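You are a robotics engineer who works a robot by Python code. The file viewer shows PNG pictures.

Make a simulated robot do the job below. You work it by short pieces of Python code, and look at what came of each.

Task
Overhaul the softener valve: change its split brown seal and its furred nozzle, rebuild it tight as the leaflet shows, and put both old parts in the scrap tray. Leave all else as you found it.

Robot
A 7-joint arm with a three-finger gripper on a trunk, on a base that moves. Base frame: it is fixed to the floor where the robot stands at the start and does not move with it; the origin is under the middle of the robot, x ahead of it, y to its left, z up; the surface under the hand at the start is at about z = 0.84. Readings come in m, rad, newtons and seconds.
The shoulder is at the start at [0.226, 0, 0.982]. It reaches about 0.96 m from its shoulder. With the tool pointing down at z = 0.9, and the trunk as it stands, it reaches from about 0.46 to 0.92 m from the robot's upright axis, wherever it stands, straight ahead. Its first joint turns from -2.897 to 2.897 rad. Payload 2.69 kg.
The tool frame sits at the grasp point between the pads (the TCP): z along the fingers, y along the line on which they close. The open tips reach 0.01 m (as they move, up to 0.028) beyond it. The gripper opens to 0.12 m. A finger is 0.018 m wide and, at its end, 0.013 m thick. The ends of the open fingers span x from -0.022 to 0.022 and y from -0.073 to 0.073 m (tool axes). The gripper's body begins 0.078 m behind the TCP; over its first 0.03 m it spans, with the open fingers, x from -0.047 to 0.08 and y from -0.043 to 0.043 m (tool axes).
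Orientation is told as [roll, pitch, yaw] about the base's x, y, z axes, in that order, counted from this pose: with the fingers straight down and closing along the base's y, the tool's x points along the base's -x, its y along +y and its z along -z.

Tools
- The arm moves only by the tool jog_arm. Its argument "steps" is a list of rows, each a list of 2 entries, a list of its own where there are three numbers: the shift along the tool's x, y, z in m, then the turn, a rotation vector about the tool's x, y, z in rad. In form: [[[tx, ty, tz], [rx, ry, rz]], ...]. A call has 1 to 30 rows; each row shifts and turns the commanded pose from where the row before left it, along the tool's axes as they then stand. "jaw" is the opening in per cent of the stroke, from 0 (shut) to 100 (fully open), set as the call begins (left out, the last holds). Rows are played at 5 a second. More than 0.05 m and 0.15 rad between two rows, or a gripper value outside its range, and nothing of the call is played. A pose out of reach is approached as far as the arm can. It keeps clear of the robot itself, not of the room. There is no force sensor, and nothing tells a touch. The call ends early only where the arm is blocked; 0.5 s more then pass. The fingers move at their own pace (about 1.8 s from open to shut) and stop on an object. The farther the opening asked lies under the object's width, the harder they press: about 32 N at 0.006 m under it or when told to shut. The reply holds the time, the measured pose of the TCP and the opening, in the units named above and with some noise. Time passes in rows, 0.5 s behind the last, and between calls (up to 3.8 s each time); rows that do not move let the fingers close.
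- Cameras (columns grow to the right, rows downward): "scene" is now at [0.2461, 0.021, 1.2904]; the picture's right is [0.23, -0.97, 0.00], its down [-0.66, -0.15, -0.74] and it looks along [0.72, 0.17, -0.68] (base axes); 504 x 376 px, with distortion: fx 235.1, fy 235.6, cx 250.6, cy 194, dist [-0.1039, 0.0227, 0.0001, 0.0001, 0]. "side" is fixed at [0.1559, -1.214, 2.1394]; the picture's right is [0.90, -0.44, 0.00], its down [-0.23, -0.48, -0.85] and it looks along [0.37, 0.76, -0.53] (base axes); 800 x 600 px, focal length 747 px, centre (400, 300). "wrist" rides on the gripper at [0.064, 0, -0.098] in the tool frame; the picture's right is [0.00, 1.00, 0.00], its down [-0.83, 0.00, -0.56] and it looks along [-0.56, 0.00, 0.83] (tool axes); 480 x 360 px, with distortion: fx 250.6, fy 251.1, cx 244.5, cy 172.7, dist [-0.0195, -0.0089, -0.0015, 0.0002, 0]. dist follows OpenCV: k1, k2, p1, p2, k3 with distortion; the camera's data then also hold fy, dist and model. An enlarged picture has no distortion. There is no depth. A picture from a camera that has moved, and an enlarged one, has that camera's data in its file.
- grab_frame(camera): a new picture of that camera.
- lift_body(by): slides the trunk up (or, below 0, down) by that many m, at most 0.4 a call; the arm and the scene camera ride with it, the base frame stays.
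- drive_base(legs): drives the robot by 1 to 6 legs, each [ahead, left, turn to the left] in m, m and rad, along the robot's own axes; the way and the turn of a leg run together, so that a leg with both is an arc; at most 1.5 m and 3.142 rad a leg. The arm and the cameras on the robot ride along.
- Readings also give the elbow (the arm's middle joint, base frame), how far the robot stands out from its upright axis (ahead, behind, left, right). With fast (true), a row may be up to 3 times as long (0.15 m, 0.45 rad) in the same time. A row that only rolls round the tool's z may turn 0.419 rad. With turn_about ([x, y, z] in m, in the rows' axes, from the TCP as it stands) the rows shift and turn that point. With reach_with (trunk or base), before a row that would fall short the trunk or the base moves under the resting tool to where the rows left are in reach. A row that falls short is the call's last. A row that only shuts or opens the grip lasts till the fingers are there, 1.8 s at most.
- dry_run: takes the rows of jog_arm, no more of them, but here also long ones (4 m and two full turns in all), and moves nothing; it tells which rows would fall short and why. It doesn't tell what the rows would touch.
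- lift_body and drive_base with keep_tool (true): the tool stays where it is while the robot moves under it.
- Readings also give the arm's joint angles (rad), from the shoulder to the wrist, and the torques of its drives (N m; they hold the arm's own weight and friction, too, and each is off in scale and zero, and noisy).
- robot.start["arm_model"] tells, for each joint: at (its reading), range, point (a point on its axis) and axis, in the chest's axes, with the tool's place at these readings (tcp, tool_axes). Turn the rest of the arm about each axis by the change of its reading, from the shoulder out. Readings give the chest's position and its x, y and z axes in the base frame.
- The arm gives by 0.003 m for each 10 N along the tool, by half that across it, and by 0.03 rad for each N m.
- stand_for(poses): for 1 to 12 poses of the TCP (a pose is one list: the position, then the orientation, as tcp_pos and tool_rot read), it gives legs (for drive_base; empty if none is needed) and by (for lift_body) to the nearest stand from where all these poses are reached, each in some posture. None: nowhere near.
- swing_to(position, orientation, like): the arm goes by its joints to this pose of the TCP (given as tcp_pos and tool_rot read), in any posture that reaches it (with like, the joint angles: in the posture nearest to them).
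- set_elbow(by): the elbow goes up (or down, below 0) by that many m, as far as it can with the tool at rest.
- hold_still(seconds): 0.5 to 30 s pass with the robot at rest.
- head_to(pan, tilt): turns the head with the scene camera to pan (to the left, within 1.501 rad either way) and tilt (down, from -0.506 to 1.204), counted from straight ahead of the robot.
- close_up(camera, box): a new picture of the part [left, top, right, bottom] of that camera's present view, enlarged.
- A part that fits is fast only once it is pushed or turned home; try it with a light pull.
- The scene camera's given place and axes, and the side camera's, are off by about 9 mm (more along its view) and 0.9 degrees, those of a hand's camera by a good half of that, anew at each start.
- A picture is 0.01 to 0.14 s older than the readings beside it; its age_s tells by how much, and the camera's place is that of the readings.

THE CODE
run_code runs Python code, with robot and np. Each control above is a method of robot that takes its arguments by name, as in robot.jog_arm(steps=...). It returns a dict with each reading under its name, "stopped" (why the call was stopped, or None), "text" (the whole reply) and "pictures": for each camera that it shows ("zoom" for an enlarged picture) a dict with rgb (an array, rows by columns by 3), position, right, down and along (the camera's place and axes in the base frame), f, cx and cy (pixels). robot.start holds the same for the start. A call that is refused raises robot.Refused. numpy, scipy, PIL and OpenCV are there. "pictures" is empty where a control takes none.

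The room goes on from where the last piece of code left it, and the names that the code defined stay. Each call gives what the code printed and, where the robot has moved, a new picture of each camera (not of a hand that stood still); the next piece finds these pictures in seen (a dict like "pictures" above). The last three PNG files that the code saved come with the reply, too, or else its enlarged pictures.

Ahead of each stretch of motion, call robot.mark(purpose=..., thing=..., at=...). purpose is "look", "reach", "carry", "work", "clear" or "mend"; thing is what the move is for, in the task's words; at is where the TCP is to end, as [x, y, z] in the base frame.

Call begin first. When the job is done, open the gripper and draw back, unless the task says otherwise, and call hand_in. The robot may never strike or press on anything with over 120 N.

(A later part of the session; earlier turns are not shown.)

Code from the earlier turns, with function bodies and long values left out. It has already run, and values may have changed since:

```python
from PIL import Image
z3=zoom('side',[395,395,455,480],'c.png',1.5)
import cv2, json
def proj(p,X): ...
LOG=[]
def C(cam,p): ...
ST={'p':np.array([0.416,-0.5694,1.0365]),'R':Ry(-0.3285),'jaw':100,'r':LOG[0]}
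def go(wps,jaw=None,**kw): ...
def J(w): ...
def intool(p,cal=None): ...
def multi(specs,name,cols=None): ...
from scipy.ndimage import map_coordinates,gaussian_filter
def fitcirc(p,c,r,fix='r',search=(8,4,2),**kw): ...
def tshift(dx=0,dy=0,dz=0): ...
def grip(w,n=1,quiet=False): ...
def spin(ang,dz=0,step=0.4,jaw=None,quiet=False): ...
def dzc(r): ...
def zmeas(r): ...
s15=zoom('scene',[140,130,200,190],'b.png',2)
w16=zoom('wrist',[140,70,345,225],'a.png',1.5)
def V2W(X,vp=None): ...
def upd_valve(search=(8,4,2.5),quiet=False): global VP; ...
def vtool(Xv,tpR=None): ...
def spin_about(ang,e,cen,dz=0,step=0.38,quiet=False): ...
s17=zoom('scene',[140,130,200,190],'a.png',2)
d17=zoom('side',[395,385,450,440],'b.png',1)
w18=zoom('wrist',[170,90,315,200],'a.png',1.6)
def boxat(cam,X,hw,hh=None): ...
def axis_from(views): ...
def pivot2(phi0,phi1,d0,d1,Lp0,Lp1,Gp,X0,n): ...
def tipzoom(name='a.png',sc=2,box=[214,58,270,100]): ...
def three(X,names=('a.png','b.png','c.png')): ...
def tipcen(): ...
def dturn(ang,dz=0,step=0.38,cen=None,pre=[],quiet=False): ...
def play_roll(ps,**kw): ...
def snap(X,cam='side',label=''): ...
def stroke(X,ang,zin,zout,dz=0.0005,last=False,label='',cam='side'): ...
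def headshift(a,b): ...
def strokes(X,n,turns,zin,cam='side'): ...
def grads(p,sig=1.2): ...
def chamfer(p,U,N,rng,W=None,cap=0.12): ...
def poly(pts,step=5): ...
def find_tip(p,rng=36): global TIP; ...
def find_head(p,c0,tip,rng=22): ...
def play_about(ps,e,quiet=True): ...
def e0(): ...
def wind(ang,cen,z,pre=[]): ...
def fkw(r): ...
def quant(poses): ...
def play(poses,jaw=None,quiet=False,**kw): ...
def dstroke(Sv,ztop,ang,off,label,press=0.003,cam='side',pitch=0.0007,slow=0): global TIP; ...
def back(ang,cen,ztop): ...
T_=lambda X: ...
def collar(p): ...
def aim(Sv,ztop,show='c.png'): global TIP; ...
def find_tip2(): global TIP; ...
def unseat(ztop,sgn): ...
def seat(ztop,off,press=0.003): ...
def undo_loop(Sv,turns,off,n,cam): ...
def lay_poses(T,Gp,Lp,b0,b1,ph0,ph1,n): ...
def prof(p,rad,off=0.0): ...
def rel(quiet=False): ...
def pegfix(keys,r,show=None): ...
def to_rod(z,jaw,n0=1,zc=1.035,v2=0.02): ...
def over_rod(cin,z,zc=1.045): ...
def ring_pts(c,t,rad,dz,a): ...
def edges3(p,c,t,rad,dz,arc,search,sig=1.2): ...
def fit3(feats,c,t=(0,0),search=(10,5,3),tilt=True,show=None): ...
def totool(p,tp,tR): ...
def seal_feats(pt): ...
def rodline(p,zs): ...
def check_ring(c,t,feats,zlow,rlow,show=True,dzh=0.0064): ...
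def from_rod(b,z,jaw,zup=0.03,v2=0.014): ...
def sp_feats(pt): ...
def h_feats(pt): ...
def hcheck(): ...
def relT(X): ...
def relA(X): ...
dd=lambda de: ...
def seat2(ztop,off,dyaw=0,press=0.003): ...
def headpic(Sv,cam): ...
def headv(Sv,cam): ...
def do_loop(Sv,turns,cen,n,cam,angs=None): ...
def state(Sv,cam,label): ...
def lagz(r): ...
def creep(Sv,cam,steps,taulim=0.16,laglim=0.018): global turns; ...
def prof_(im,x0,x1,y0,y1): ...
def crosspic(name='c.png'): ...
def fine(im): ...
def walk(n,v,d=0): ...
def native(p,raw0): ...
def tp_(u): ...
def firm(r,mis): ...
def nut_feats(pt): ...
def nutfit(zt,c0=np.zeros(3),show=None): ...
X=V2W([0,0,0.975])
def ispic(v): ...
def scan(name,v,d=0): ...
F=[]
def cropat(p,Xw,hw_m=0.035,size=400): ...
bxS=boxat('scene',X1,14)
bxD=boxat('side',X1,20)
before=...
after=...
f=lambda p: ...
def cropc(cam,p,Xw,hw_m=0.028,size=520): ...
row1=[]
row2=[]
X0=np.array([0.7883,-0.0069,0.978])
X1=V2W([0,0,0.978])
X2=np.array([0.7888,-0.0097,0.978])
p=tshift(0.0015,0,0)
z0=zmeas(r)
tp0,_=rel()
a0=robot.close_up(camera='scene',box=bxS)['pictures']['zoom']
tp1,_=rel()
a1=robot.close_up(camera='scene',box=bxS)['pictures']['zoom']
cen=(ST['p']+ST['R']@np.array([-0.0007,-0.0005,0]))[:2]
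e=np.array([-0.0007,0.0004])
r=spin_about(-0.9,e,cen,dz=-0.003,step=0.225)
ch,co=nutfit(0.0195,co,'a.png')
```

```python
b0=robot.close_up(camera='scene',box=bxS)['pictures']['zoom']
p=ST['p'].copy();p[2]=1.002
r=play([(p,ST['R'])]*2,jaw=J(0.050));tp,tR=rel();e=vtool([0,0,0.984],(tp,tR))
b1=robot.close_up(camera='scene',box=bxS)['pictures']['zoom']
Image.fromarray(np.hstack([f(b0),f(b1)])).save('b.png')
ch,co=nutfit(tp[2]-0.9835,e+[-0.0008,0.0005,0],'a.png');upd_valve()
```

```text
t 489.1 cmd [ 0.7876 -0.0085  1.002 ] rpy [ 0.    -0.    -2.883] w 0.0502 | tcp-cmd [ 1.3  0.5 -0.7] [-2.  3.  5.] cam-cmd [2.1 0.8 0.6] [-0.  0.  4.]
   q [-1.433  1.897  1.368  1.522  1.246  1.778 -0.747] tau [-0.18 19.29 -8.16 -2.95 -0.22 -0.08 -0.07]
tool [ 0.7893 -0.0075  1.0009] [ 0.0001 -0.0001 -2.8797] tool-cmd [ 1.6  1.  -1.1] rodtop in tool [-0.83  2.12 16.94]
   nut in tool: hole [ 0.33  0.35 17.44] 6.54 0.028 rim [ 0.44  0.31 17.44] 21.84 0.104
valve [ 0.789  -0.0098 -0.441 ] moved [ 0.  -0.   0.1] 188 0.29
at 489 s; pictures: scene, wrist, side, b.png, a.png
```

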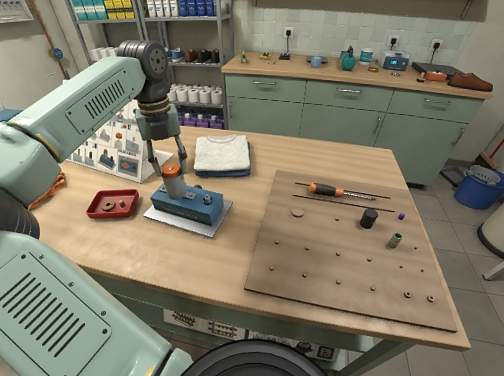

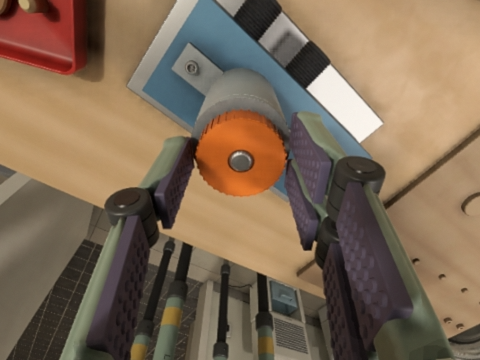

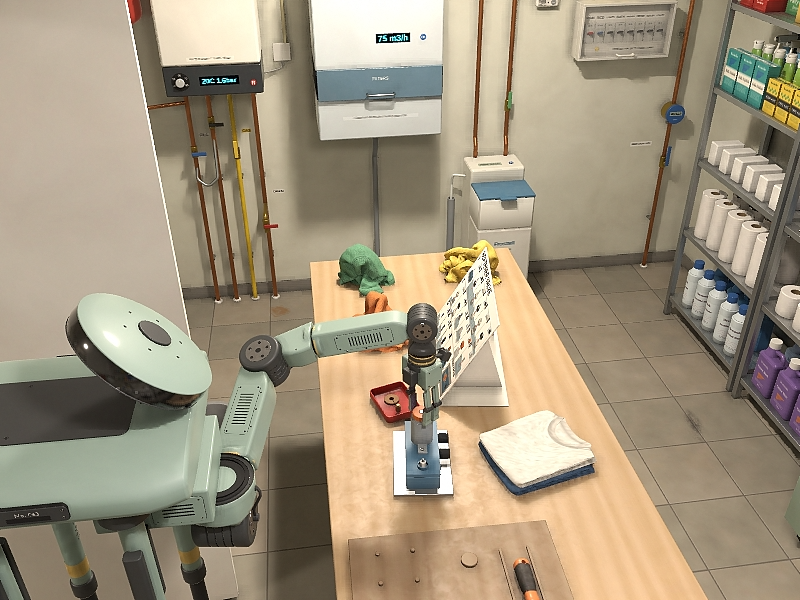

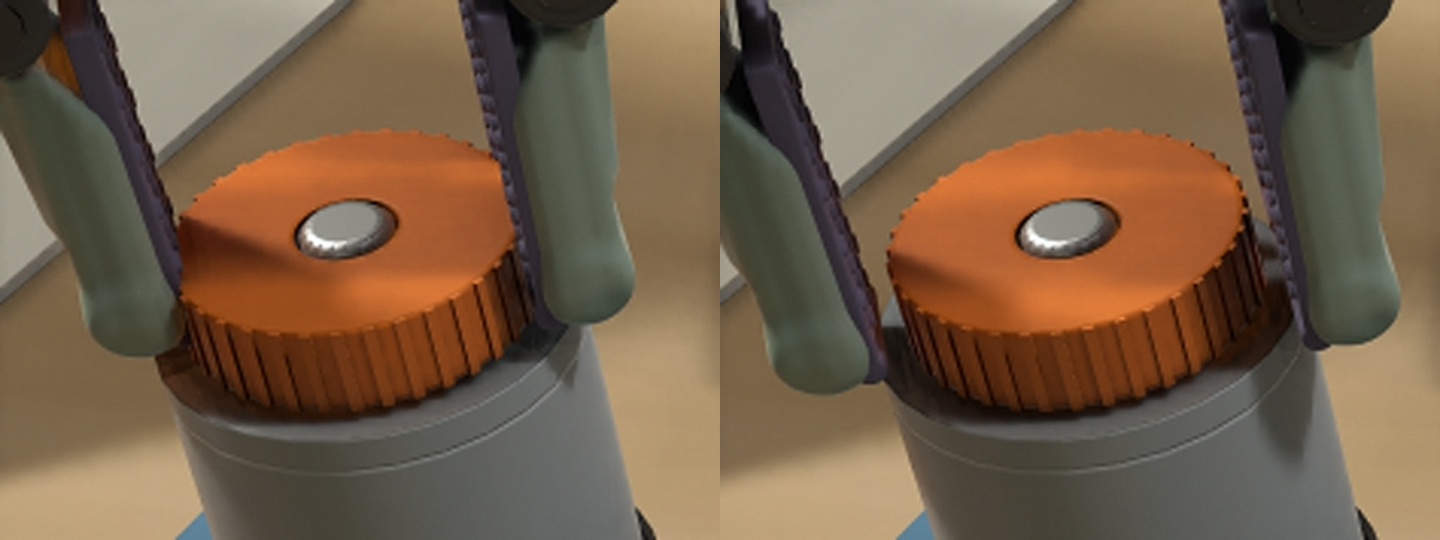

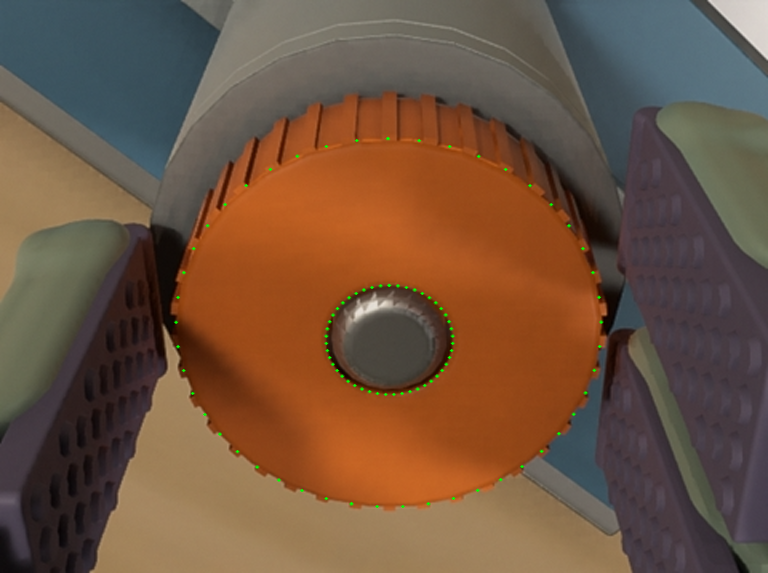

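```python
def ribs(p,cam,Xc,show=False):
    q=C(cam,p);c=np.array([Xc[0],Xc[1],0.9835])
    a0=np.degrees(np.arctan2(q['position'][1]-c[1],q['position'][0]-c[0]))
    c1,r1,e1=fitcirc(q,c,0.0066,'z',search=(10,5,3))
    a=np.radians(np.arange(a0-45,a0+45,0.25));zs=np.linspace(0.975,0.981,7)
    g=np.sqrt(q['rgb'].astype(float)[...,0])
    V=np.array([map_coordinates(g,proj(q,np.c_[c1[0]+0.0219*np.cos(a),c1[1]+0.0219*np.sin(a),np.full(len(a),z)])[:,::-1].T,order=1) for z in zs]).mean(0)
    return np.degrees(a),V,c1,r1
import matplotlib;matplotlib.use('Agg');import matplotlib.pyplot as plt
fig,ax=plt.subplots(figsize=(15,8))
for i,(n,p,Xc) in enumerate([('tight0',s15,X0),('before',before[0],X1),('after',after[0],X1),('a0',a0,X1),('a1',a1,X1),('b0',b0,X1),('b1',b1,X1)]):
    a,V,c1,r1=ribs(p,'scene',Xc);V=V-gaussian_filter(V,30);ax.plot(a,V+i*2,label=n);print(n,np.round(c1,4),round(r1,4))
ax.legend();ax.grid();plt.tight_layout();plt.savefig('a.png',dpi=90)
```

```text
Traceback (most recent call last):
  File "code215", line 9, in <module>
    import matplotlib;matplotlib.use('Agg');import matplotlib.pyplot as plt
    ^^^^^^^^^^^^^^^^^
ModuleNotFoundError: No module named 'matplotlib'
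at 489 s; pictures: none, as the robot has not moved
```

```python
def unroll(p,cam,Xc,lab='',a0=None):
    q=C(cam,p);c=np.array([Xc[0],Xc[1],0.9835])
    if a0 is None: a0=round(np.degrees(np.arctan2(q['position'][1]-c[1],q['position'][0]-c[0]))/10)*10
    c1,r1,e1=fitcirc(q,c,0.0066,'z',search=(10,5,3))
    a=np.radians(np.arange(a0-60,a0+60,0.1));zs=np.linspace(0.986,0.971,100)
    A,Zz=np.meshgrid(a,zs);U=proj(q,np.c_[c1[0]+0.022*np.cos(A.ravel()),c1[1]+0.022*np.sin(A.ravel()),Zz.ravel()])
    im=cv2.remap(q['rgb'],U[:,0].reshape(A.shape).astype('f4'),U[:,1].reshape(A.shape).astype('f4'),cv2.INTER_CUBIC)
    im=np.clip(im*1.5,0,255).astype('u1')
    for k in range(0,1200,100): im[:8,k]=(0,255,0)
    cv2.putText(im,lab,(5,22),cv2.FONT_HERSHEY_SIMPLEX,0.6,(0,255,0),2);print(lab,np.round(c1,4),round(r1,4),a0)
    return im
Image.fromarray(np.vstack([unroll(p,'scene',Xc,n,-170) for n,p,Xc in [('tight0',s15,X0),('before',before[0],X1),('after',after[0],X1),('a0',a0,X1),('a1',a1,X1),('b0',b0,X1),('b1',b1,X1)]])).save('a.png')
```

```text
tight0 [ 0.7879 -0.0073  0.9835] 0.006 -170
before [ 0.7894 -0.0094  0.9835] 0.006 -170
after [ 0.789  -0.0098  0.9835] 0.0063 -170
a0 [ 0.789  -0.0097  0.9835] 0.0063 -170
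a1 [ 0.7889 -0.0098  0.9835] 0.0063 -170
b0 [ 0.789  -0.0095  0.9835] 0.0063 -170
b1 [ 0.7893 -0.0096  0.9835] 0.0063 -170
at 489 s; pictures: a.png
```

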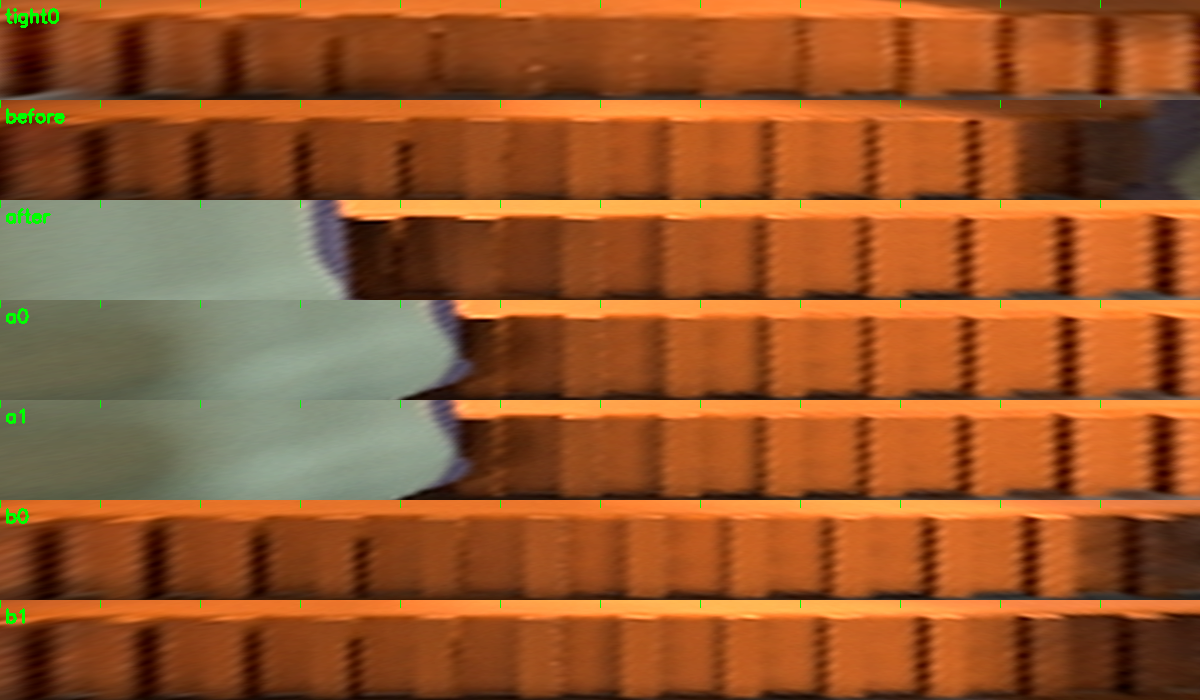

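```python
p=tshift(0.0003,0.0003,0);p[2]=1.0025
r=play([(p,ST['R'])]*2,jaw=J(0.0355))
U=[unroll(robot.close_up(camera='scene',box=bxS)['pictures']['zoom'],'scene',X1,'gripped',-170)]
r=spin(-0.07);print(lagz(r))
U.append(unroll(robot.close_up(camera='scene',box=bxS)['pictures']['zoom'],'scene',X1,'-4deg',-170))
Image.fromarray(np.vstack(U)).save('b.png')
rel();ch,co=nutfit(0.019,np.array([-0.0005,0.0003,0]),'a.png');upd_valve()
```

```text
t 490.1 cmd [ 0.788  -0.0087  1.0025] rpy [ 0.    -0.    -2.883] w 0.041 | tcp-cmd [-0.1 -0.2  0.5] [-2.  3.  3.] cam-cmd [ 0.9 -0.5  0.1] [-3.  1.  3.]
   q [-1.431  1.899  1.368  1.518  1.244  1.778 -0.745] tau [-0.44 19.71 -8.67 -2.93 -0.17  0.   -0.07]
gripped [ 0.7892 -0.0097  0.9835] 0.0063 -170
t 490.7 cmd [ 0.788  -0.0087  1.0025] rpy [ 0.    -0.    -2.953] w 0.0408 | tcp-cmd [ 0.4 -0.1  0.5] [-1. -1.  8.] cam-cmd [ 2.  -0.1  0.2] [-1.  0.  8.]
   q [-1.429  1.894  1.363  1.518  1.25   1.784 -0.681] tau [ 0.   19.16 -8.74 -2.89 -0.3   0.22  0.06]
0.007893126103517221
-4deg [ 0.7891 -0.0097  0.9835] 0.0063 -170
tool [ 0.7886 -0.0095  1.0021] [ 0.0019 -0.0013 -2.9453] tool-cmd [ 0.6 -0.8 -0.5] rodtop in tool [ 0.39  0.32 18.06]
   nut in tool: hole [-0.71 -0.02 19.  ] 6.56 0.036 rim [-0.54 -0.08 19.  ] 21.99 0.159
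valve [ 0.789  -0.0098 -0.4411] moved [ 0.   0.  -0.2] 191 0.32
at 491 s; pictures: scene, wrist, side, b.png, a.png
```

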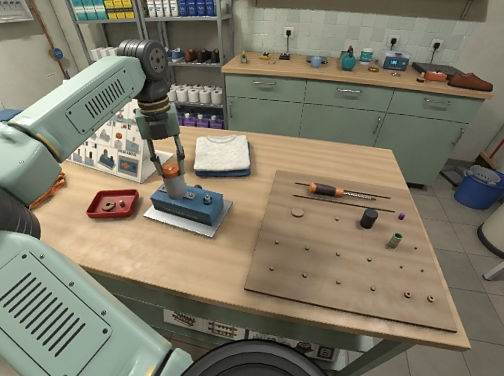

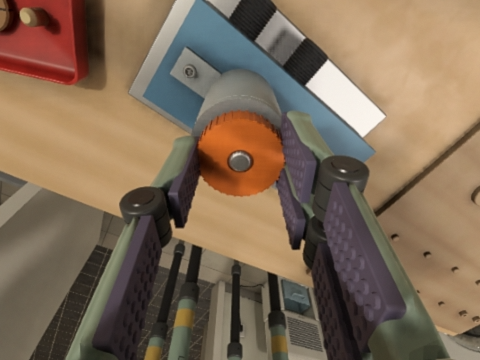

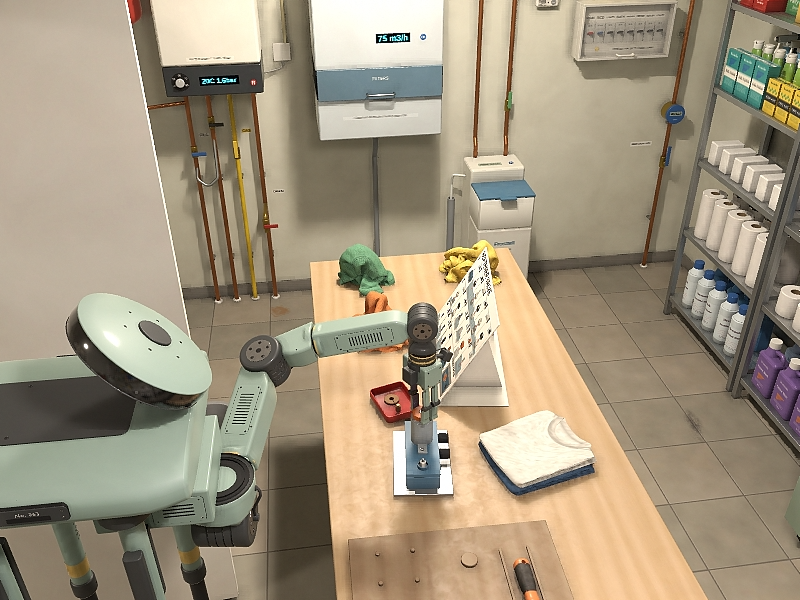

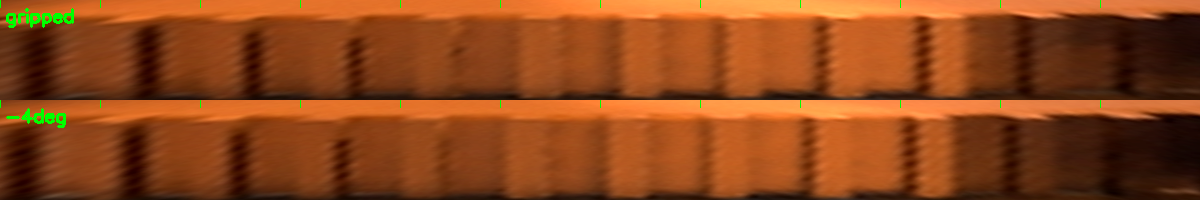

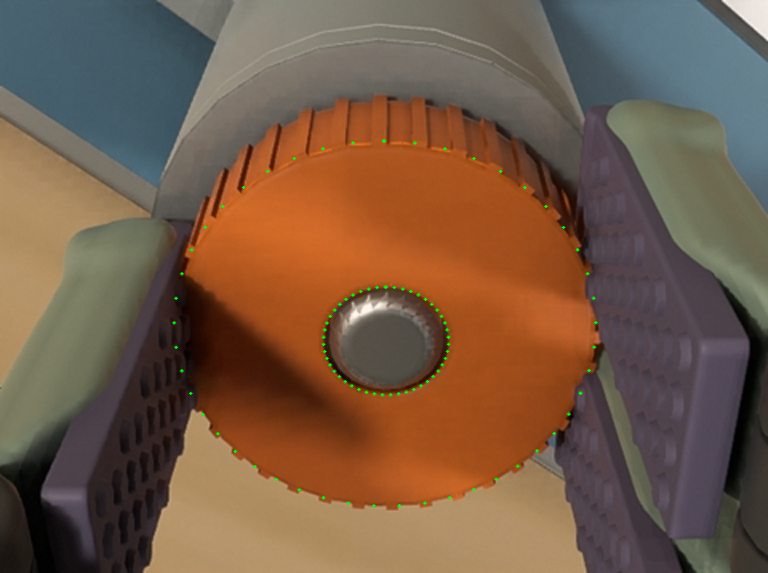

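```python
def ribphase(p,Xc=None,n=36):
    q=C('scene',p);Xc=V2W([0,0,0.98]) if Xc is None else Xc
    c1=np.array([Xc[0],Xc[1],0.9835])
    try: c1,r1,e1=fitcirc(q,c1,0.0063,'z',search=(6,4,3))
    except Exception: pass
    a=np.radians(np.arange(-215,-125,0.1));zs=np.linspace(0.982,0.975,12)
    A,Zz=np.meshgrid(a,zs);U=proj(q,np.c_[c1[0]+0.022*np.cos(A.ravel()),c1[1]+0.022*np.sin(A.ravel()),Zz.ravel()])
    im=cv2.remap(q['rgb'],U[:,0].reshape(A.shape).astype('f4'),U[:,1].reshape(A.shape).astype('f4'),cv2.INTER_CUBIC).astype(float).mean(0)
    ok=(im[:,0]>1.5*im[:,1]);g=np.log(im[:,0]+5);g=g-gaussian_filter(g,60)
    w=gaussian_filter(ok.astype(float),30)>0.98
    return round(float((np.degrees(np.angle((-g*w*np.exp(1j*n*a)).sum()))/n)%10),2)
print([ribphase(p) for p in (before[0],after[0],a0,a1,b0,b1)])
pz=robot.close_up(camera='scene',box=bxS)['pictures']['zoom'];print('now',ribphase(pz))
U=[unroll(pz,'scene',X1,'0',-170)]
for k in range(2):
    r=spin(-0.08,jaw=J(0.030) if k==0 else None)
    pz=robot.close_up(camera='scene',box=bxS)['pictures']['zoom'];U.append(unroll(pz,'scene',X1,str(k+1),-170))
    tp,tR=rel();print('phase',ribphase(pz),'lag',lagz(r))
Image.fromarray(np.vstack(U)).save('b.png')
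ch,co=nutfit(0.019,vtool([0,0,0.984],(tp,tR))+[-0.0005,0,0],'a.png');upd_valve()
```

```text
[3.99, 5.44, 5.74, 5.4, 4.28, 2.82]
now 0.43
0 [ 0.7891 -0.0097  0.9835] 0.0063 -170
t 491.2 cmd [ 0.788  -0.0087  1.0025] rpy [ 0.    -0.    -3.033] w 0.0408 | tcp-cmd [ 1.6  1.3 -1. ] [-1. -1. 19.] cam-cmd [ 1.2 -1.   0.5] [-2.  1. 17.]
   q [-1.428  1.888  1.358  1.517  1.255  1.789 -0.611] tau [ 0.09 19.27 -8.72 -2.78 -0.2   0.03  0.03]
1 [ 0.7892 -0.0096  0.9835] 0.0063 -170
tool [ 0.7889 -0.0098  1.0023] [ 0.0018 -0.0012 -3.015 ] tool-cmd [ 0.9 -1.  -0.3] rodtop in tool [ 0.2   0.01 18.27]
phase 2.02 lag 0.017938556101028593
t 491.7 cmd [ 0.788  -0.0087  1.0025] rpy [ 0.    -0.    -3.113] w 0.0408 | tcp-cmd [ 1.6  1.3 -1. ] [-2. -1. 12.] cam-cmd [1.7 0.8 0.4] [-3.  1. 13.]
   q [-1.428  1.881  1.353  1.517  1.262  1.794 -0.531] tau [-0.23 19.23 -8.89 -2.01 -0.13  0.07  0.  ]
2 [ 0.7892 -0.0097  0.9835] 0.0062 -170
tool [ 0.789  -0.0096  1.0023] [ 0.0034 -0.0009 -3.0981] tool-cmd [ 1.  -0.8 -0.3] rodtop in tool [ 0.09  0.14 18.3 ]
phase 4.26 lag 0.012734267931187163
   nut in tool: hole [-1.83 -0.74 19.  ] 5.93 0.139 rim [-0.8  -0.01 19.  ] 21.86 0.118
valve [ 0.7891 -0.0097 -0.441 ] moved [0.  0.  0.1] 192 0.39
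at 492 s; pictures: scene, wrist, side, b.png, a.png
```

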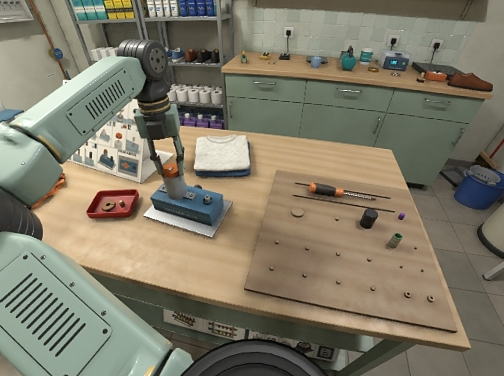

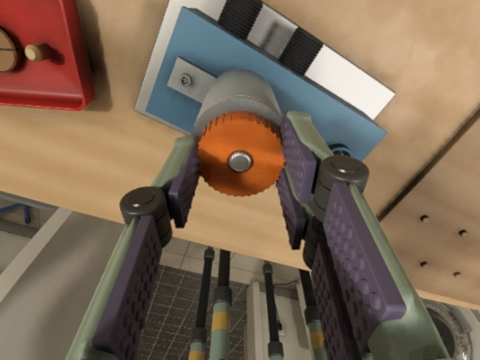

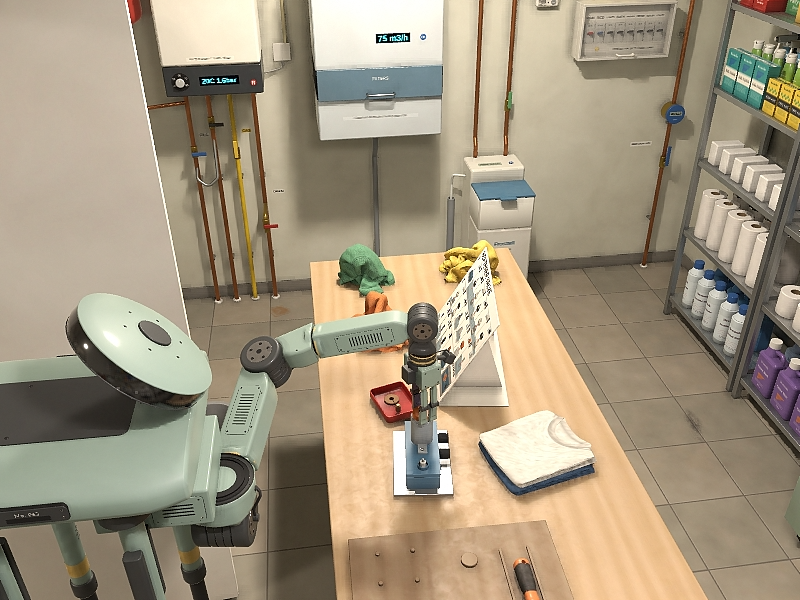

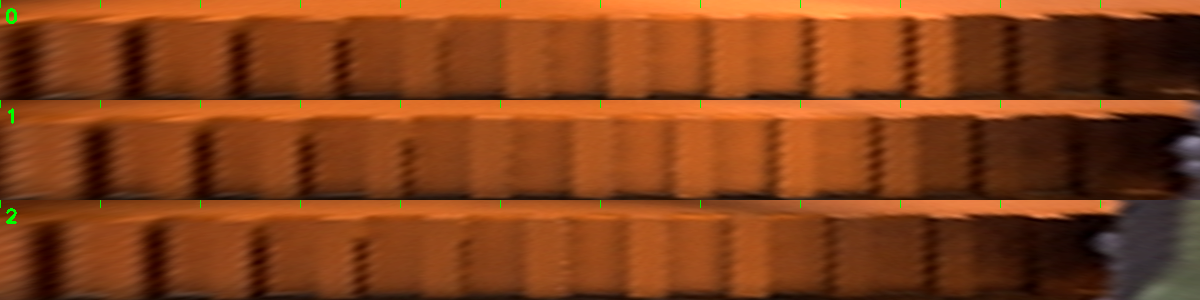

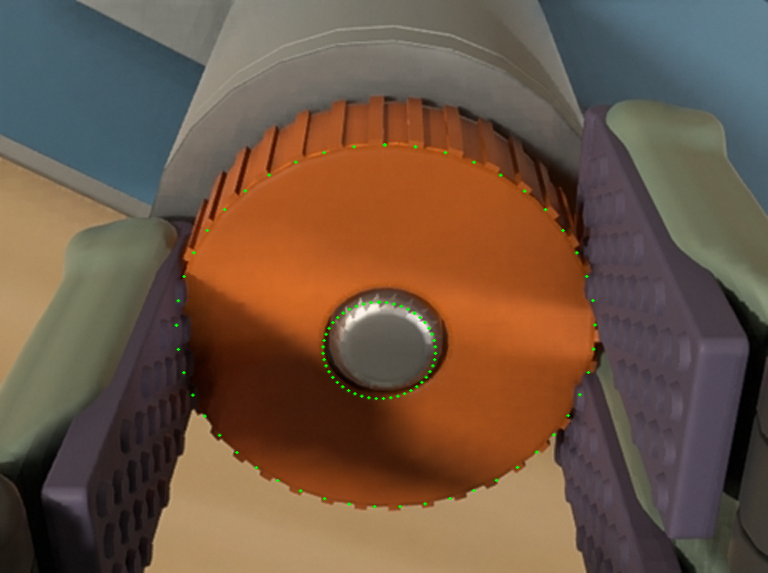

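```python
g=lambda p,s=(640,480):cv2.resize(p['rgb'],s,interpolation=cv2.INTER_CUBIC)
Image.fromarray(np.vstack([np.hstack([g(s17),g(d17)]),np.hstack([g(w18),g(w16)])])).save('a.png')
Image.fromarray(g(F[15][1],(1344,1003))).save('b.png')
for n in ['s15','s17','d16','d17','d18','w16','w18','w15']:
    p=globals()[n];print(n,{k:(np.round(v,4) if not isinstance(v,(str,type(None))) else v) for k,v in p.items() if k in('position','age_s','time_s')})
```

```text
s15 {'position': array([ 0.3062, -0.1488,  1.2908]), 'age_s': np.float64(0.122)}
s17 {'position': array([ 0.3063, -0.1488,  1.2911]), 'age_s': np.float64(0.11)}
d16 {'position': array([ 0.1559, -1.214 ,  2.1394]), 'age_s': np.float64(0.122)}
d17 {'position': array([ 0.1559, -1.214 ,  2.1394]), 'age_s': np.float64(0.133)}
d18 {'position': array([ 0.1559, -1.214 ,  2.1394]), 'age_s': np.float64(0.106)}
w16 {'position': array([0.7428, 0.032 , 1.1025]), 'age_s': np.float64(0.109)}
w18 {'position': array([ 0.7386, -0.0491,  1.1052]), 'age_s': np.float64(0.126)}
w15 {'position': array([0.7288, 0.0047, 1.133 ]), 'age_s': np.float64(0.107)}
at 492 s; pictures: a.png, b.png
```

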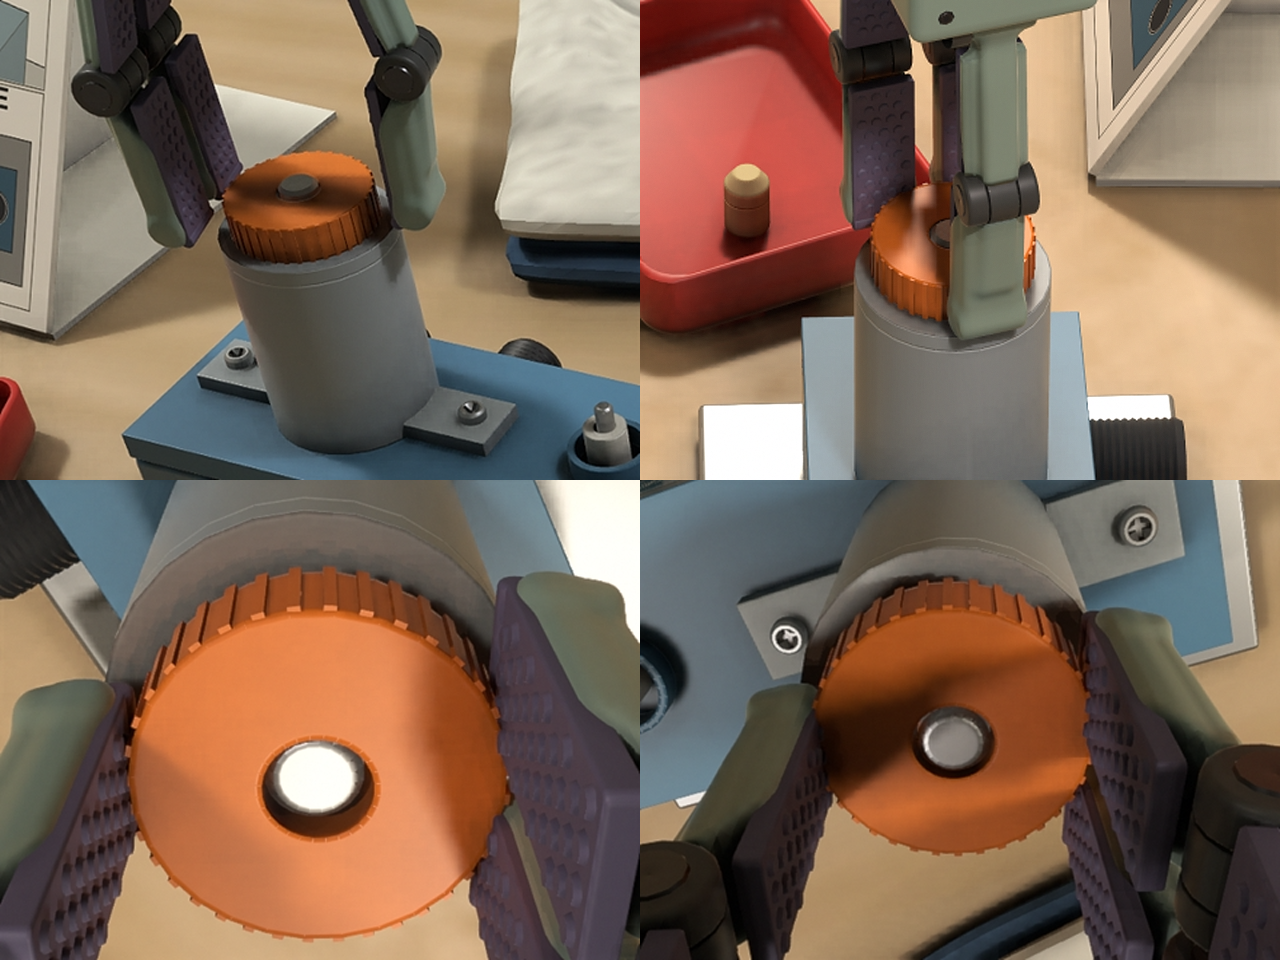

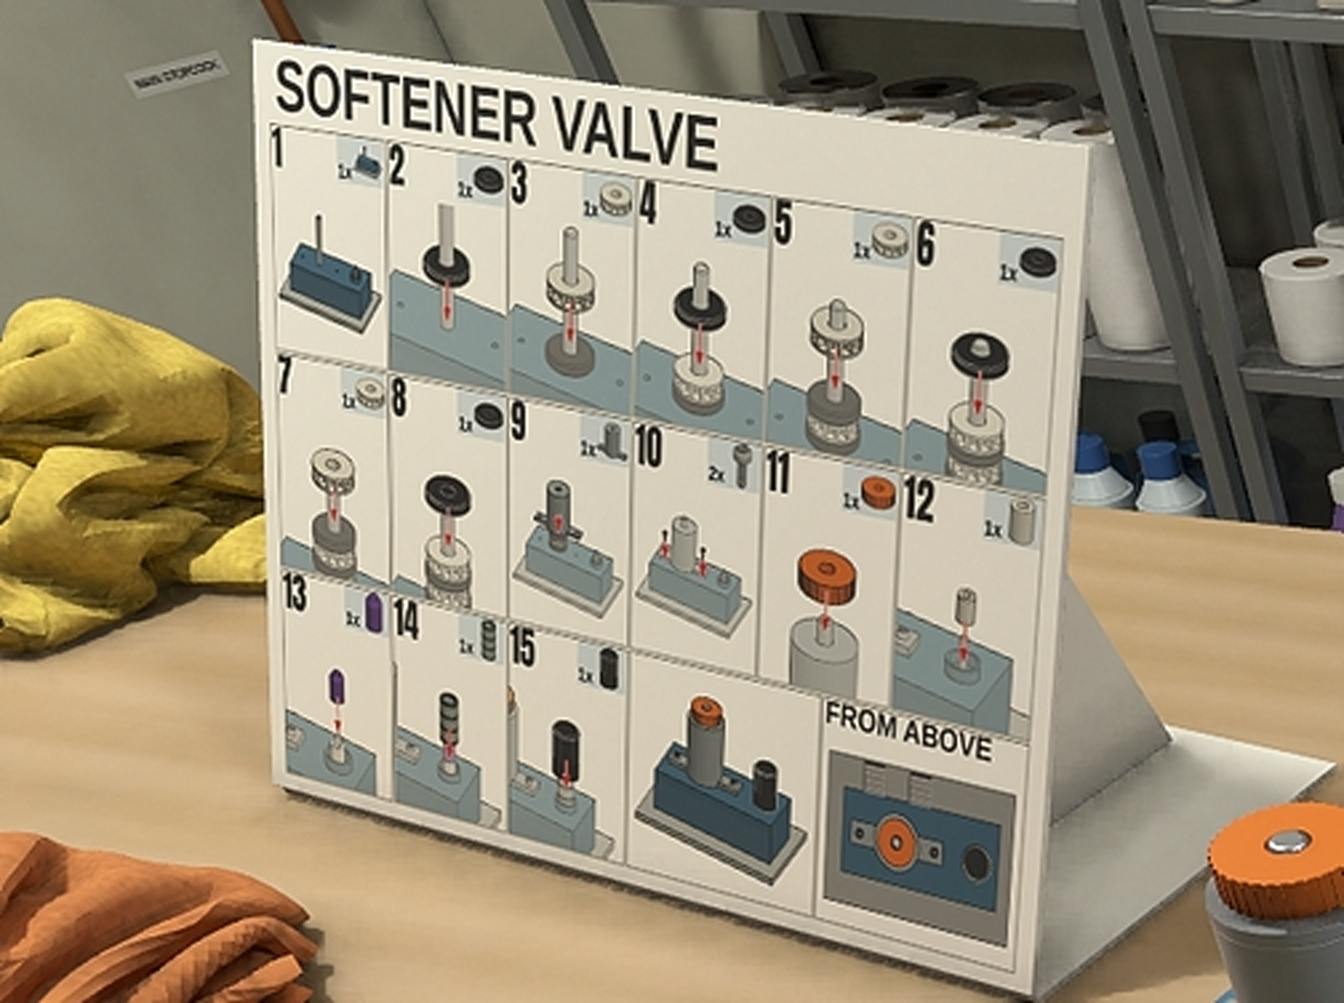

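```python
for r_ in LOG:
    c=r_['cmd'][0] if 'cmd' in r_ else None
    if c is not None and r_['time_s']<90: print(r_['time_s'],np.round(c,4),np.round((np.array(r_['tcp_pos'])-c)*1000,1),r_['joint angles'][6],r_['joint torques'],r_['gripper_width'])
pt=intool(w16);c_,r_,e_=fitcirc(pt,np.array([-0.003,0.0,0.019]),0.0066,'z',search=(14,6,3));print(c_,r_,e_)
c2,r2,e2=fitcirc(pt,c_,0.0218,'z',search=(8,4,3),arc=[(110,250)]);print(c2,r2,e2)
```

```text
4.8 [ 0.7437 -0.0897  1.05  ] [-0.2 -0.8 -2. ] 2.813 [0.11, 17.94, -7.78, -2.83, -0.2, -0.15, -0.08] 0.0515
6.8 [ 0.7431 -0.0907  0.946 ] [ 2.3 -0.5 -0.7] 2.78 [-0.19, 16.78, -8.41, -2.91, -0.25, -0.06, -0.01] 0.0515
8.1 [ 0.7423 -0.0898  0.946 ] [ 2.  -1.2 -1.4] 2.782 [-1.35, 16.74, -8.56, -3.43, 0.17, 0.24, -0.01] 0.0326
9.5 [ 0.7423 -0.0898  0.9463] [ 2.4 -0.7 -1.3] 1.827 [-0.72, 17.49, -8.13, -3.66, -0.66, 0.92, 0.0] 0.0326
11.1 [ 0.7423 -0.0898  0.9498] [ 0.7  0.7 -4. ] -0.492 [1.46, 19.5, -12.33, -5.17, -0.86, -0.58, 0.04] 0.0324
12.7 [ 0.7423 -0.0898  0.9508] [-0.2 -0.8 -4.4] -2.819 [-1.95, 19.3, -12.09, -6.42, 0.6, -0.12, -0.06] 0.0324
16.4 [ 0.7423 -0.0898  0.9478] [0.1 0.6 0.4] 2.723 [0.14, 17.7, -8.99, -3.35, -0.31, 0.03, 0.05] 0.0444
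17.5 [ 0.7423 -0.0898  0.9478] [ 0.5 -0.7  0.2] 2.723 [-0.48, 17.99, -8.26, -2.58, -0.05, 0.03, -0.04] 0.0325
19.1 [ 0.7423 -0.0898  0.9523] [ 1.1 -2.  -3.4] 0.778 [-2.06, 18.48, -10.66, -5.67, -0.34, 1.07, 0.02] 0.0325
20.5 [ 0.7423 -0.0898  0.9533] [ 0.2  0.4 -4.1] -1.229 [0.04, 19.38, -12.55, -4.49, -0.9, -0.23, -0.05] 0.0325
21.7 [ 0.7423 -0.0898  0.954 ] [ 0.2  0.1 -4.8] -2.829 [0.37, 20.24, -13.13, -6.05, 0.02, -1.22, -0.01] 0.0325
25.4 [ 0.7435 -0.0905  0.95  ] [ 0.5 -0.5  1.1] 2.719 [-0.61, 17.16, -8.03, -2.27, -0.22, -0.14, 0.01] 0.0438
26.3 [ 0.7435 -0.0905  0.95  ] [ 0.4 -0.8  1.1] 2.721 [-0.95, 17.22, -8.23, -2.78, -0.06, 0.06, -0.11] 0.0326
27.6 [ 0.7435 -0.0905  0.9535] [-0.6  1.  -1.9] 1.168 [1.28, 19.05, -11.09, -4.81, -0.23, -1.49, -0.1] 0.0326
29.0 [ 0.7435 -0.0905  0.9542] [-0.9 -0.1 -2.9] -0.834 [1.59, 19.09, -11.63, -5.11, 0.21, -2.1, -0.05] 0.0326
30.7 [ 0.7435 -0.0905  0.9549] [-0.9 -0.4 -2.4] -2.815 [-0.38, 18.68, -10.79, -5.44, 0.28, -0.87, -0.06] 0.0326
34.3 [ 0.7435 -0.0905  0.9505] [ 1.2 -0.1  0.1] 2.726 [-0.07, 18.2, -8.71, -2.93, -0.26, 0.02, -0.07] 0.0442
35.2 [ 0.7435 -0.0905  0.9505] [1.3 0.3 0.3] 2.726 [0.24, 17.4, -8.55, -2.25, -0.61, -0.21, -0.1] 0.0332
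36.5 [ 0.7435 -0.0905  0.9545] [-0.3  1.4 -4.8] 1.183 [2.07, 17.5, -10.01, -3.56, -1.26, -0.8, -0.1] 0.0332
38.0 [ 0.7435 -0.0905  0.9552] [ 1.  -0.4  0.3] -0.827 [-0.27, 16.95, -8.45, -3.95, -0.37, -0.17, -0.08] 0.0332
41.5 [ 0.6668 -0.5184  0.925 ] [ 0.6 -1.  -0.8] -1.185 [-0.25, 18.84, -8.94, -3.09, -0.27, -0.17, -0.08] 0.0332
42.4 [ 0.6663 -0.5178  0.8942] [ 0.7 -0.7  1.1] -1.199 [0.55, 16.54, -6.85, -2.36, -0.34, -0.52, -0.04] 0.0332
43.4 [ 0.6663 -0.5178  0.8943] [ 0.3 -0.6 -0.5] -1.201 [-0.63, 19.42, -8.88, -3.04, -0.31, -0.14, -0.06] 0.044
46.7 [ 0.7435 -0.0905  0.995 ] [ 1.  -1.  -0.3] -0.264 [-0.75, 17.96, -8.36, -2.57, -0.34, -0.06, -0.06] 0.044
47.8 [ 0.7425 -0.0902  0.944 ] [ 0.6  0.3 -1.8] -0.283 [-0.6, 16.5, -8.57, -2.81, -0.2, -0.27, -0.12] 0.032
48.9 [ 0.7424 -0.0895  0.944 ] [ 0.4  0.3 -1.7] -0.279 [-0.23, 17.39, -8.21, -3.0, -0.37, -0.11, 0.01] 0.0197
52.9 [ 0.5948 -0.5559  0.912 ] [ 2.1 -0.7 -2.3] -1.325 [-0.6, 18.04, -9.27, -2.96, -0.23, -0.17, -0.09] 0.0197
54.1 [ 0.5933 -0.5545  0.8925] [ 0.1 -0.8 -0.3] -1.339 [-0.1, 17.66, -8.97, -3.44, -0.24, -0.09, -0.06] 0.0197
54.7 [ 0.5933 -0.5545  0.8925] [ 0.1 -0.8 -0.3] -1.339 [-0.74, 17.62, -8.9, -3.27, -0.33, -0.15, -0.02] 0.0297
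58.1 [ 0.7425 -0.09    0.985 ] [ 0.2  1.1 -0.7] -0.26 [-0.11, 17.64, -8.5, -2.75, -0.2, -0.19, -0.07] 0.0297
59.3 [ 0.743  -0.0903  0.9475] [ 0.2  0.2 -0.6] -0.278 [-0.64, 17.1, -8.52, -2.88, -0.33, -0.21, -0.04] 0.0236
60.1 [ 0.742  -0.0898  0.9475] [ 0.4  0.6 -0.1] -0.279 [-0.01, 17.09, -8.56, -2.75, -0.35, -0.15, -0.05] 0.0124
61.5 [ 0.742  -0.0898  0.9825] [ 2.5 -1.8 -0.2] -0.265 [0.21, 17.36, -8.24, -2.75, -0.25, 0.0, -0.1] 0.0124
64.7 [0.812  0.172  0.8775] [ 1.7 -0.2  1.1] 1.765 [-0.06, 23.34, -8.33, -0.68, -0.36, 0.01, -0.01] 0.0124
65.2 [0.812  0.172  0.8755] [ 2.  -1.1  0.9] 1.765 [-0.01, 23.86, -7.51, -1.0, -0.11, -0.06, -0.01] 0.0124
65.8 [0.812  0.172  0.8755] [ 2.  -1.1  1. ] 1.765 [-0.37, 24.09, -7.97, -0.56, -0.29, -0.01, -0.06] 0.0235
66.8 [0.8119 0.171  0.9199] [ 2.6 -0.8  0.2] 1.785 [0.01, 23.59, -7.26, -0.88, -0.22, -0.04, -0.05] 0.0235
69.7 [ 0.7879 -0.0069  1.035 ] [ 2.5 -1.5  0.6] 2.882 [0.27, 20.39, -7.62, -1.98, -0.36, 0.0, -0.03] 0.0574
70.8 [ 0.7873 -0.0064  1.0003] [ 2.  -1.3  0.1] 2.871 [0.11, 19.22, -8.1, -2.27, -0.2, -0.14, -0.11] 0.0574
72.4 [ 0.7867 -0.0063  1.0003] [ 2.6 -1.3  0.3] 2.869 [-0.51, 19.28, -8.03, -2.37, -0.25, -0.1, -0.03] 0.0419
73.9 [ 0.7867 -0.0063  1.0007] [3.8 0.1 0.1] 1.897 [0.94, 20.33, -8.79, -1.04, -1.87, 0.55, -0.2] 0.0418
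76.8 [ 0.7867 -0.0063  1.0037] [ 4.2 -4.2  0.7] -2.85 [-5.55, 19.61, -6.13, -4.06, 0.92, 2.48, -0.1] 0.0411
80.5 [ 0.7876 -0.0091  1.0023] [ 2.  -1.2 -0.5] 2.81 [-0.87, 20.35, -8.16, -2.2, -0.3, -0.05, -0.06] 0.0559
81.2 [ 0.787  -0.008   0.9998] [ 2.5 -1.4  3.2] 2.812 [-0.62, 18.75, -6.79, -1.16, -0.46, 0.02, -0.07] 0.0416
82.1 [ 0.787  -0.008   1.0038] [ 2.6 -1.4 -0.3] 2.81 [-0.93, 21.88, -9.59, -2.06, -0.56, 0.56, -0.06] 0.0416
83.5 [ 0.7874 -0.0084  1.0068] [0.7 0.3 0. ] 2.028 [-0.29, 20.31, -8.18, -3.28, -0.13, 0.02, 0.01] 0.0424
87.9 [ 0.6918 -0.4417  0.897 ] [-0.5 -0.2 -0.3] -1.096 [-0.78, 17.93, -9.0, -3.01, -0.32, -0.23, 0.01] 0.0424
89.2 [ 0.6935 -0.4418  0.8778] [-0.5  0.8  3.3] -1.101 [0.07, 14.54, -5.68, -1.48, -0.39, -0.43, -0.08] 0.0424
[-0.0015  0.003   0.019 ] 0.008179425804412747 0.257
[0.0055 0.003  0.019 ] 0.026060181749964006 0.194
at 492 s; pictures: none, as the robot has not moved
```

```python
cen=(ST['p']+ST['R']@np.array([-0.0002,-0.0003,0]))[:2];e=np.array([0.0003,0.0002]);print(cen)
pb=robot.close_up(camera='scene',box=bxS)['pictures']['zoom']
r=spin_about(-0.6,e,cen,dz=-0.0055,step=0.15)
print(dzc(r),lagz(r));tp,tR=rel();ch,co=nutfit(0.0185,vtool([0,0,0.984],(tp,tR))+[-0.0008,0,0],'a.png');upd_valve()
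pz=robot.close_up(camera='scene',box=bxS)['pictures']['zoom']
Image.fromarray(np.hstack([f(pb),f(pz)])).save('b.png')
```

```text
[ 0.7878 -0.0084]
t 492.9 cmd [ 0.7875 -0.0082  0.997 ] rpy [0.   0.   2.57] w 0.0423 | tcp-cmd [0.3 0.3 5.4] [-4. -5. 20.] cam-cmd [ 1.5 -0.8  5. ] [-2. -5. 18.]
   q [-1.435  1.88   1.356  1.527  1.262  1.785  0.065] tau [ 0.19 15.65 -5.67 -0.92 -0.81  0.03  0.02]
0.005188340458707863 0.018865762454911873
tool [ 0.7889 -0.0096  1.001 ] [-0.0003  0.0053  2.5892] tool-cmd [ 1.4 -1.4  3.9] rodtop in tool [ 0.11  0.05 16.99]
   nut in tool: hole [ 0.84  0.81 18.5 ] 6.54 0.045 rim [ 0.79  0.72 18.5 ] 22.13 0.126
valve [ 0.7891 -0.0097 -0.4412] moved [ 0.   0.  -0.2] 194 0.49
at 493 s; pictures: scene, wrist, side, a.png, b.png
```

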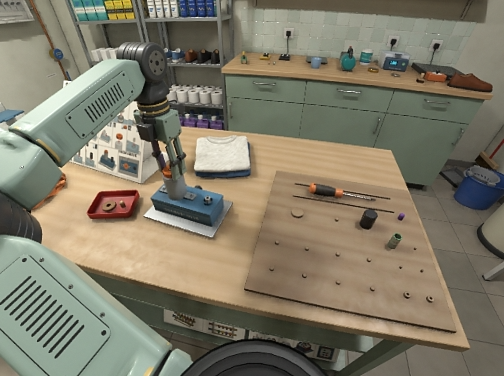

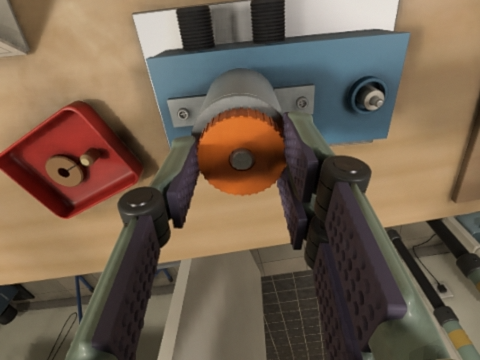

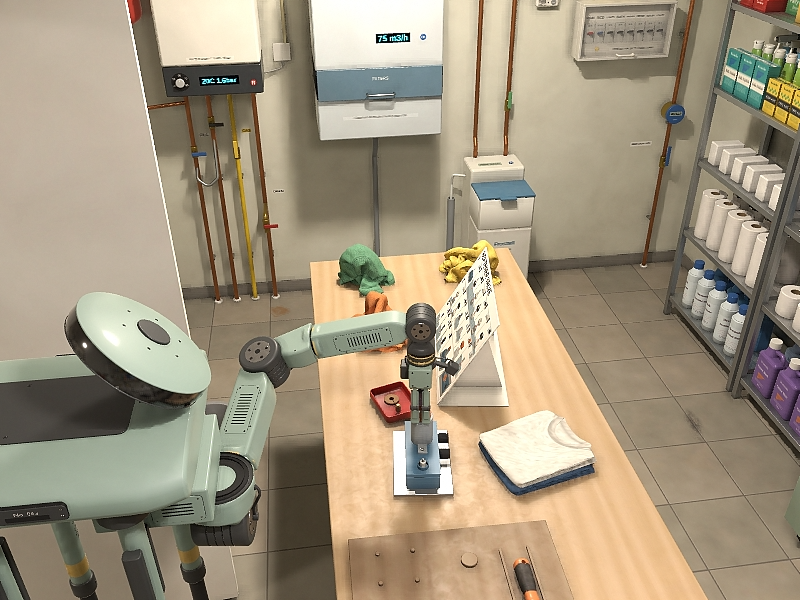

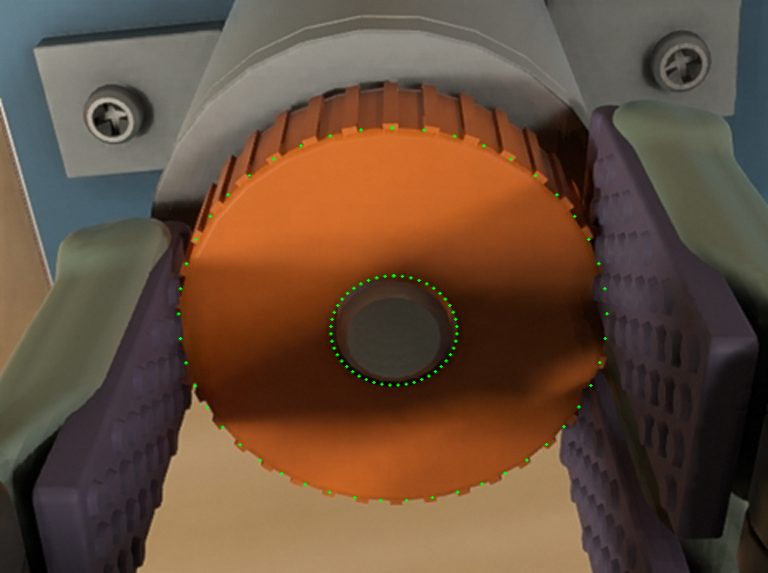

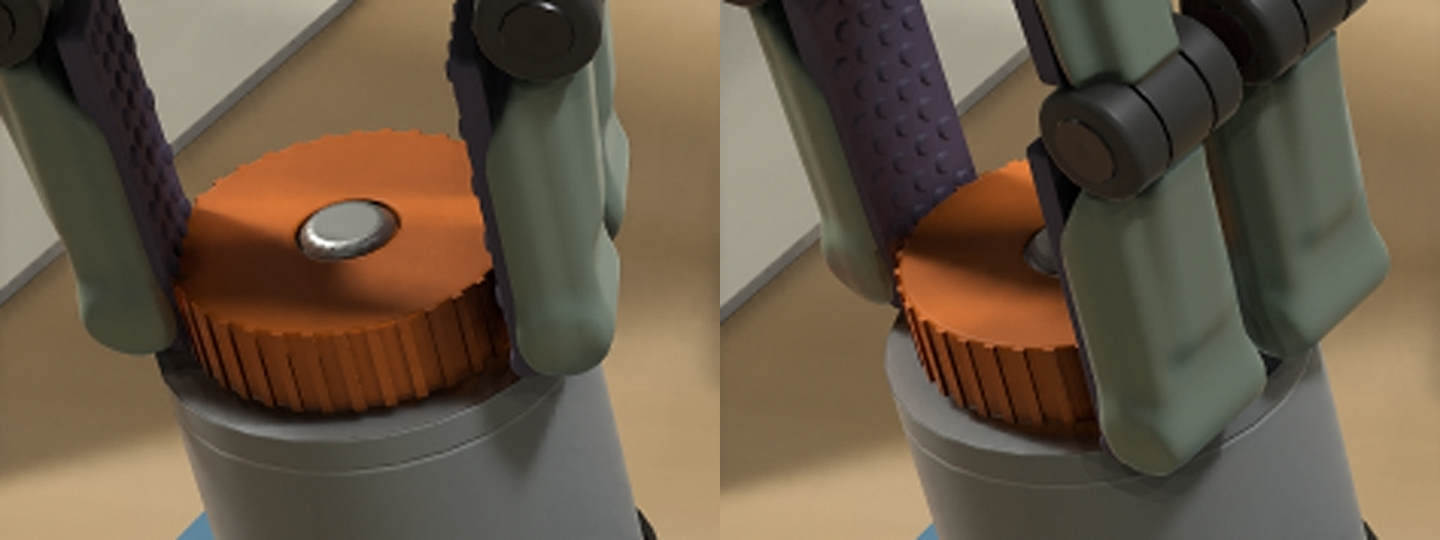

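```python
cen=(ST['p']+ST['R']@np.array([0.0003,0.0003,0]))[:2];e=np.array([0.0003,0.0003]);print(cen)
r=spin_about(-1.45,e,cen,dz=-0.002,step=0.25)
print(dzc(r),lagz(r));tp,tR=rel();ch,co=nutfit(0.0175,vtool([0,0,0.984],(tp,tR))+[-0.0008,0,0],'a.png');upd_valve()
ps=multi([('scene',bxS,1.4),('side',bxD,0.9)],'b.png')
```

```text
[ 0.7876 -0.0086]
t 494.7 cmd [ 0.788  -0.0085  0.995 ] rpy [-0.    0.    1.12] w 0.0415 | tcp-cmd [-0.1 -3.2  3.9] [-4. -0.  2.] cam-cmd [ 1. -2.  5.] [-4. -1.  1.]
   q [-1.426  1.855  1.34   1.531  1.283  1.801  1.52 ] tau [-2.7  15.85 -5.27 -2.31  0.62  0.42  0.12]
0.004450581022060973 0.0016622781558269047
tool [ 0.789  -0.0105  0.9987] [-0.0028  0.0034  1.122 ] tool-cmd [ 1.  -2.   3.6] rodtop in tool [-0.78  0.29 14.69]
   nut in tool: hole [-4.11  0.13 17.5 ] 6.98 0.051 rim [-4.1   0.48 17.5 ] 21.54 0.046
valve [ 0.789  -0.0097 -0.4412] moved [-0.   0.  -0.1] 189 0.5
at 495 s; pictures: scene, wrist, side, a.png, b.png
```

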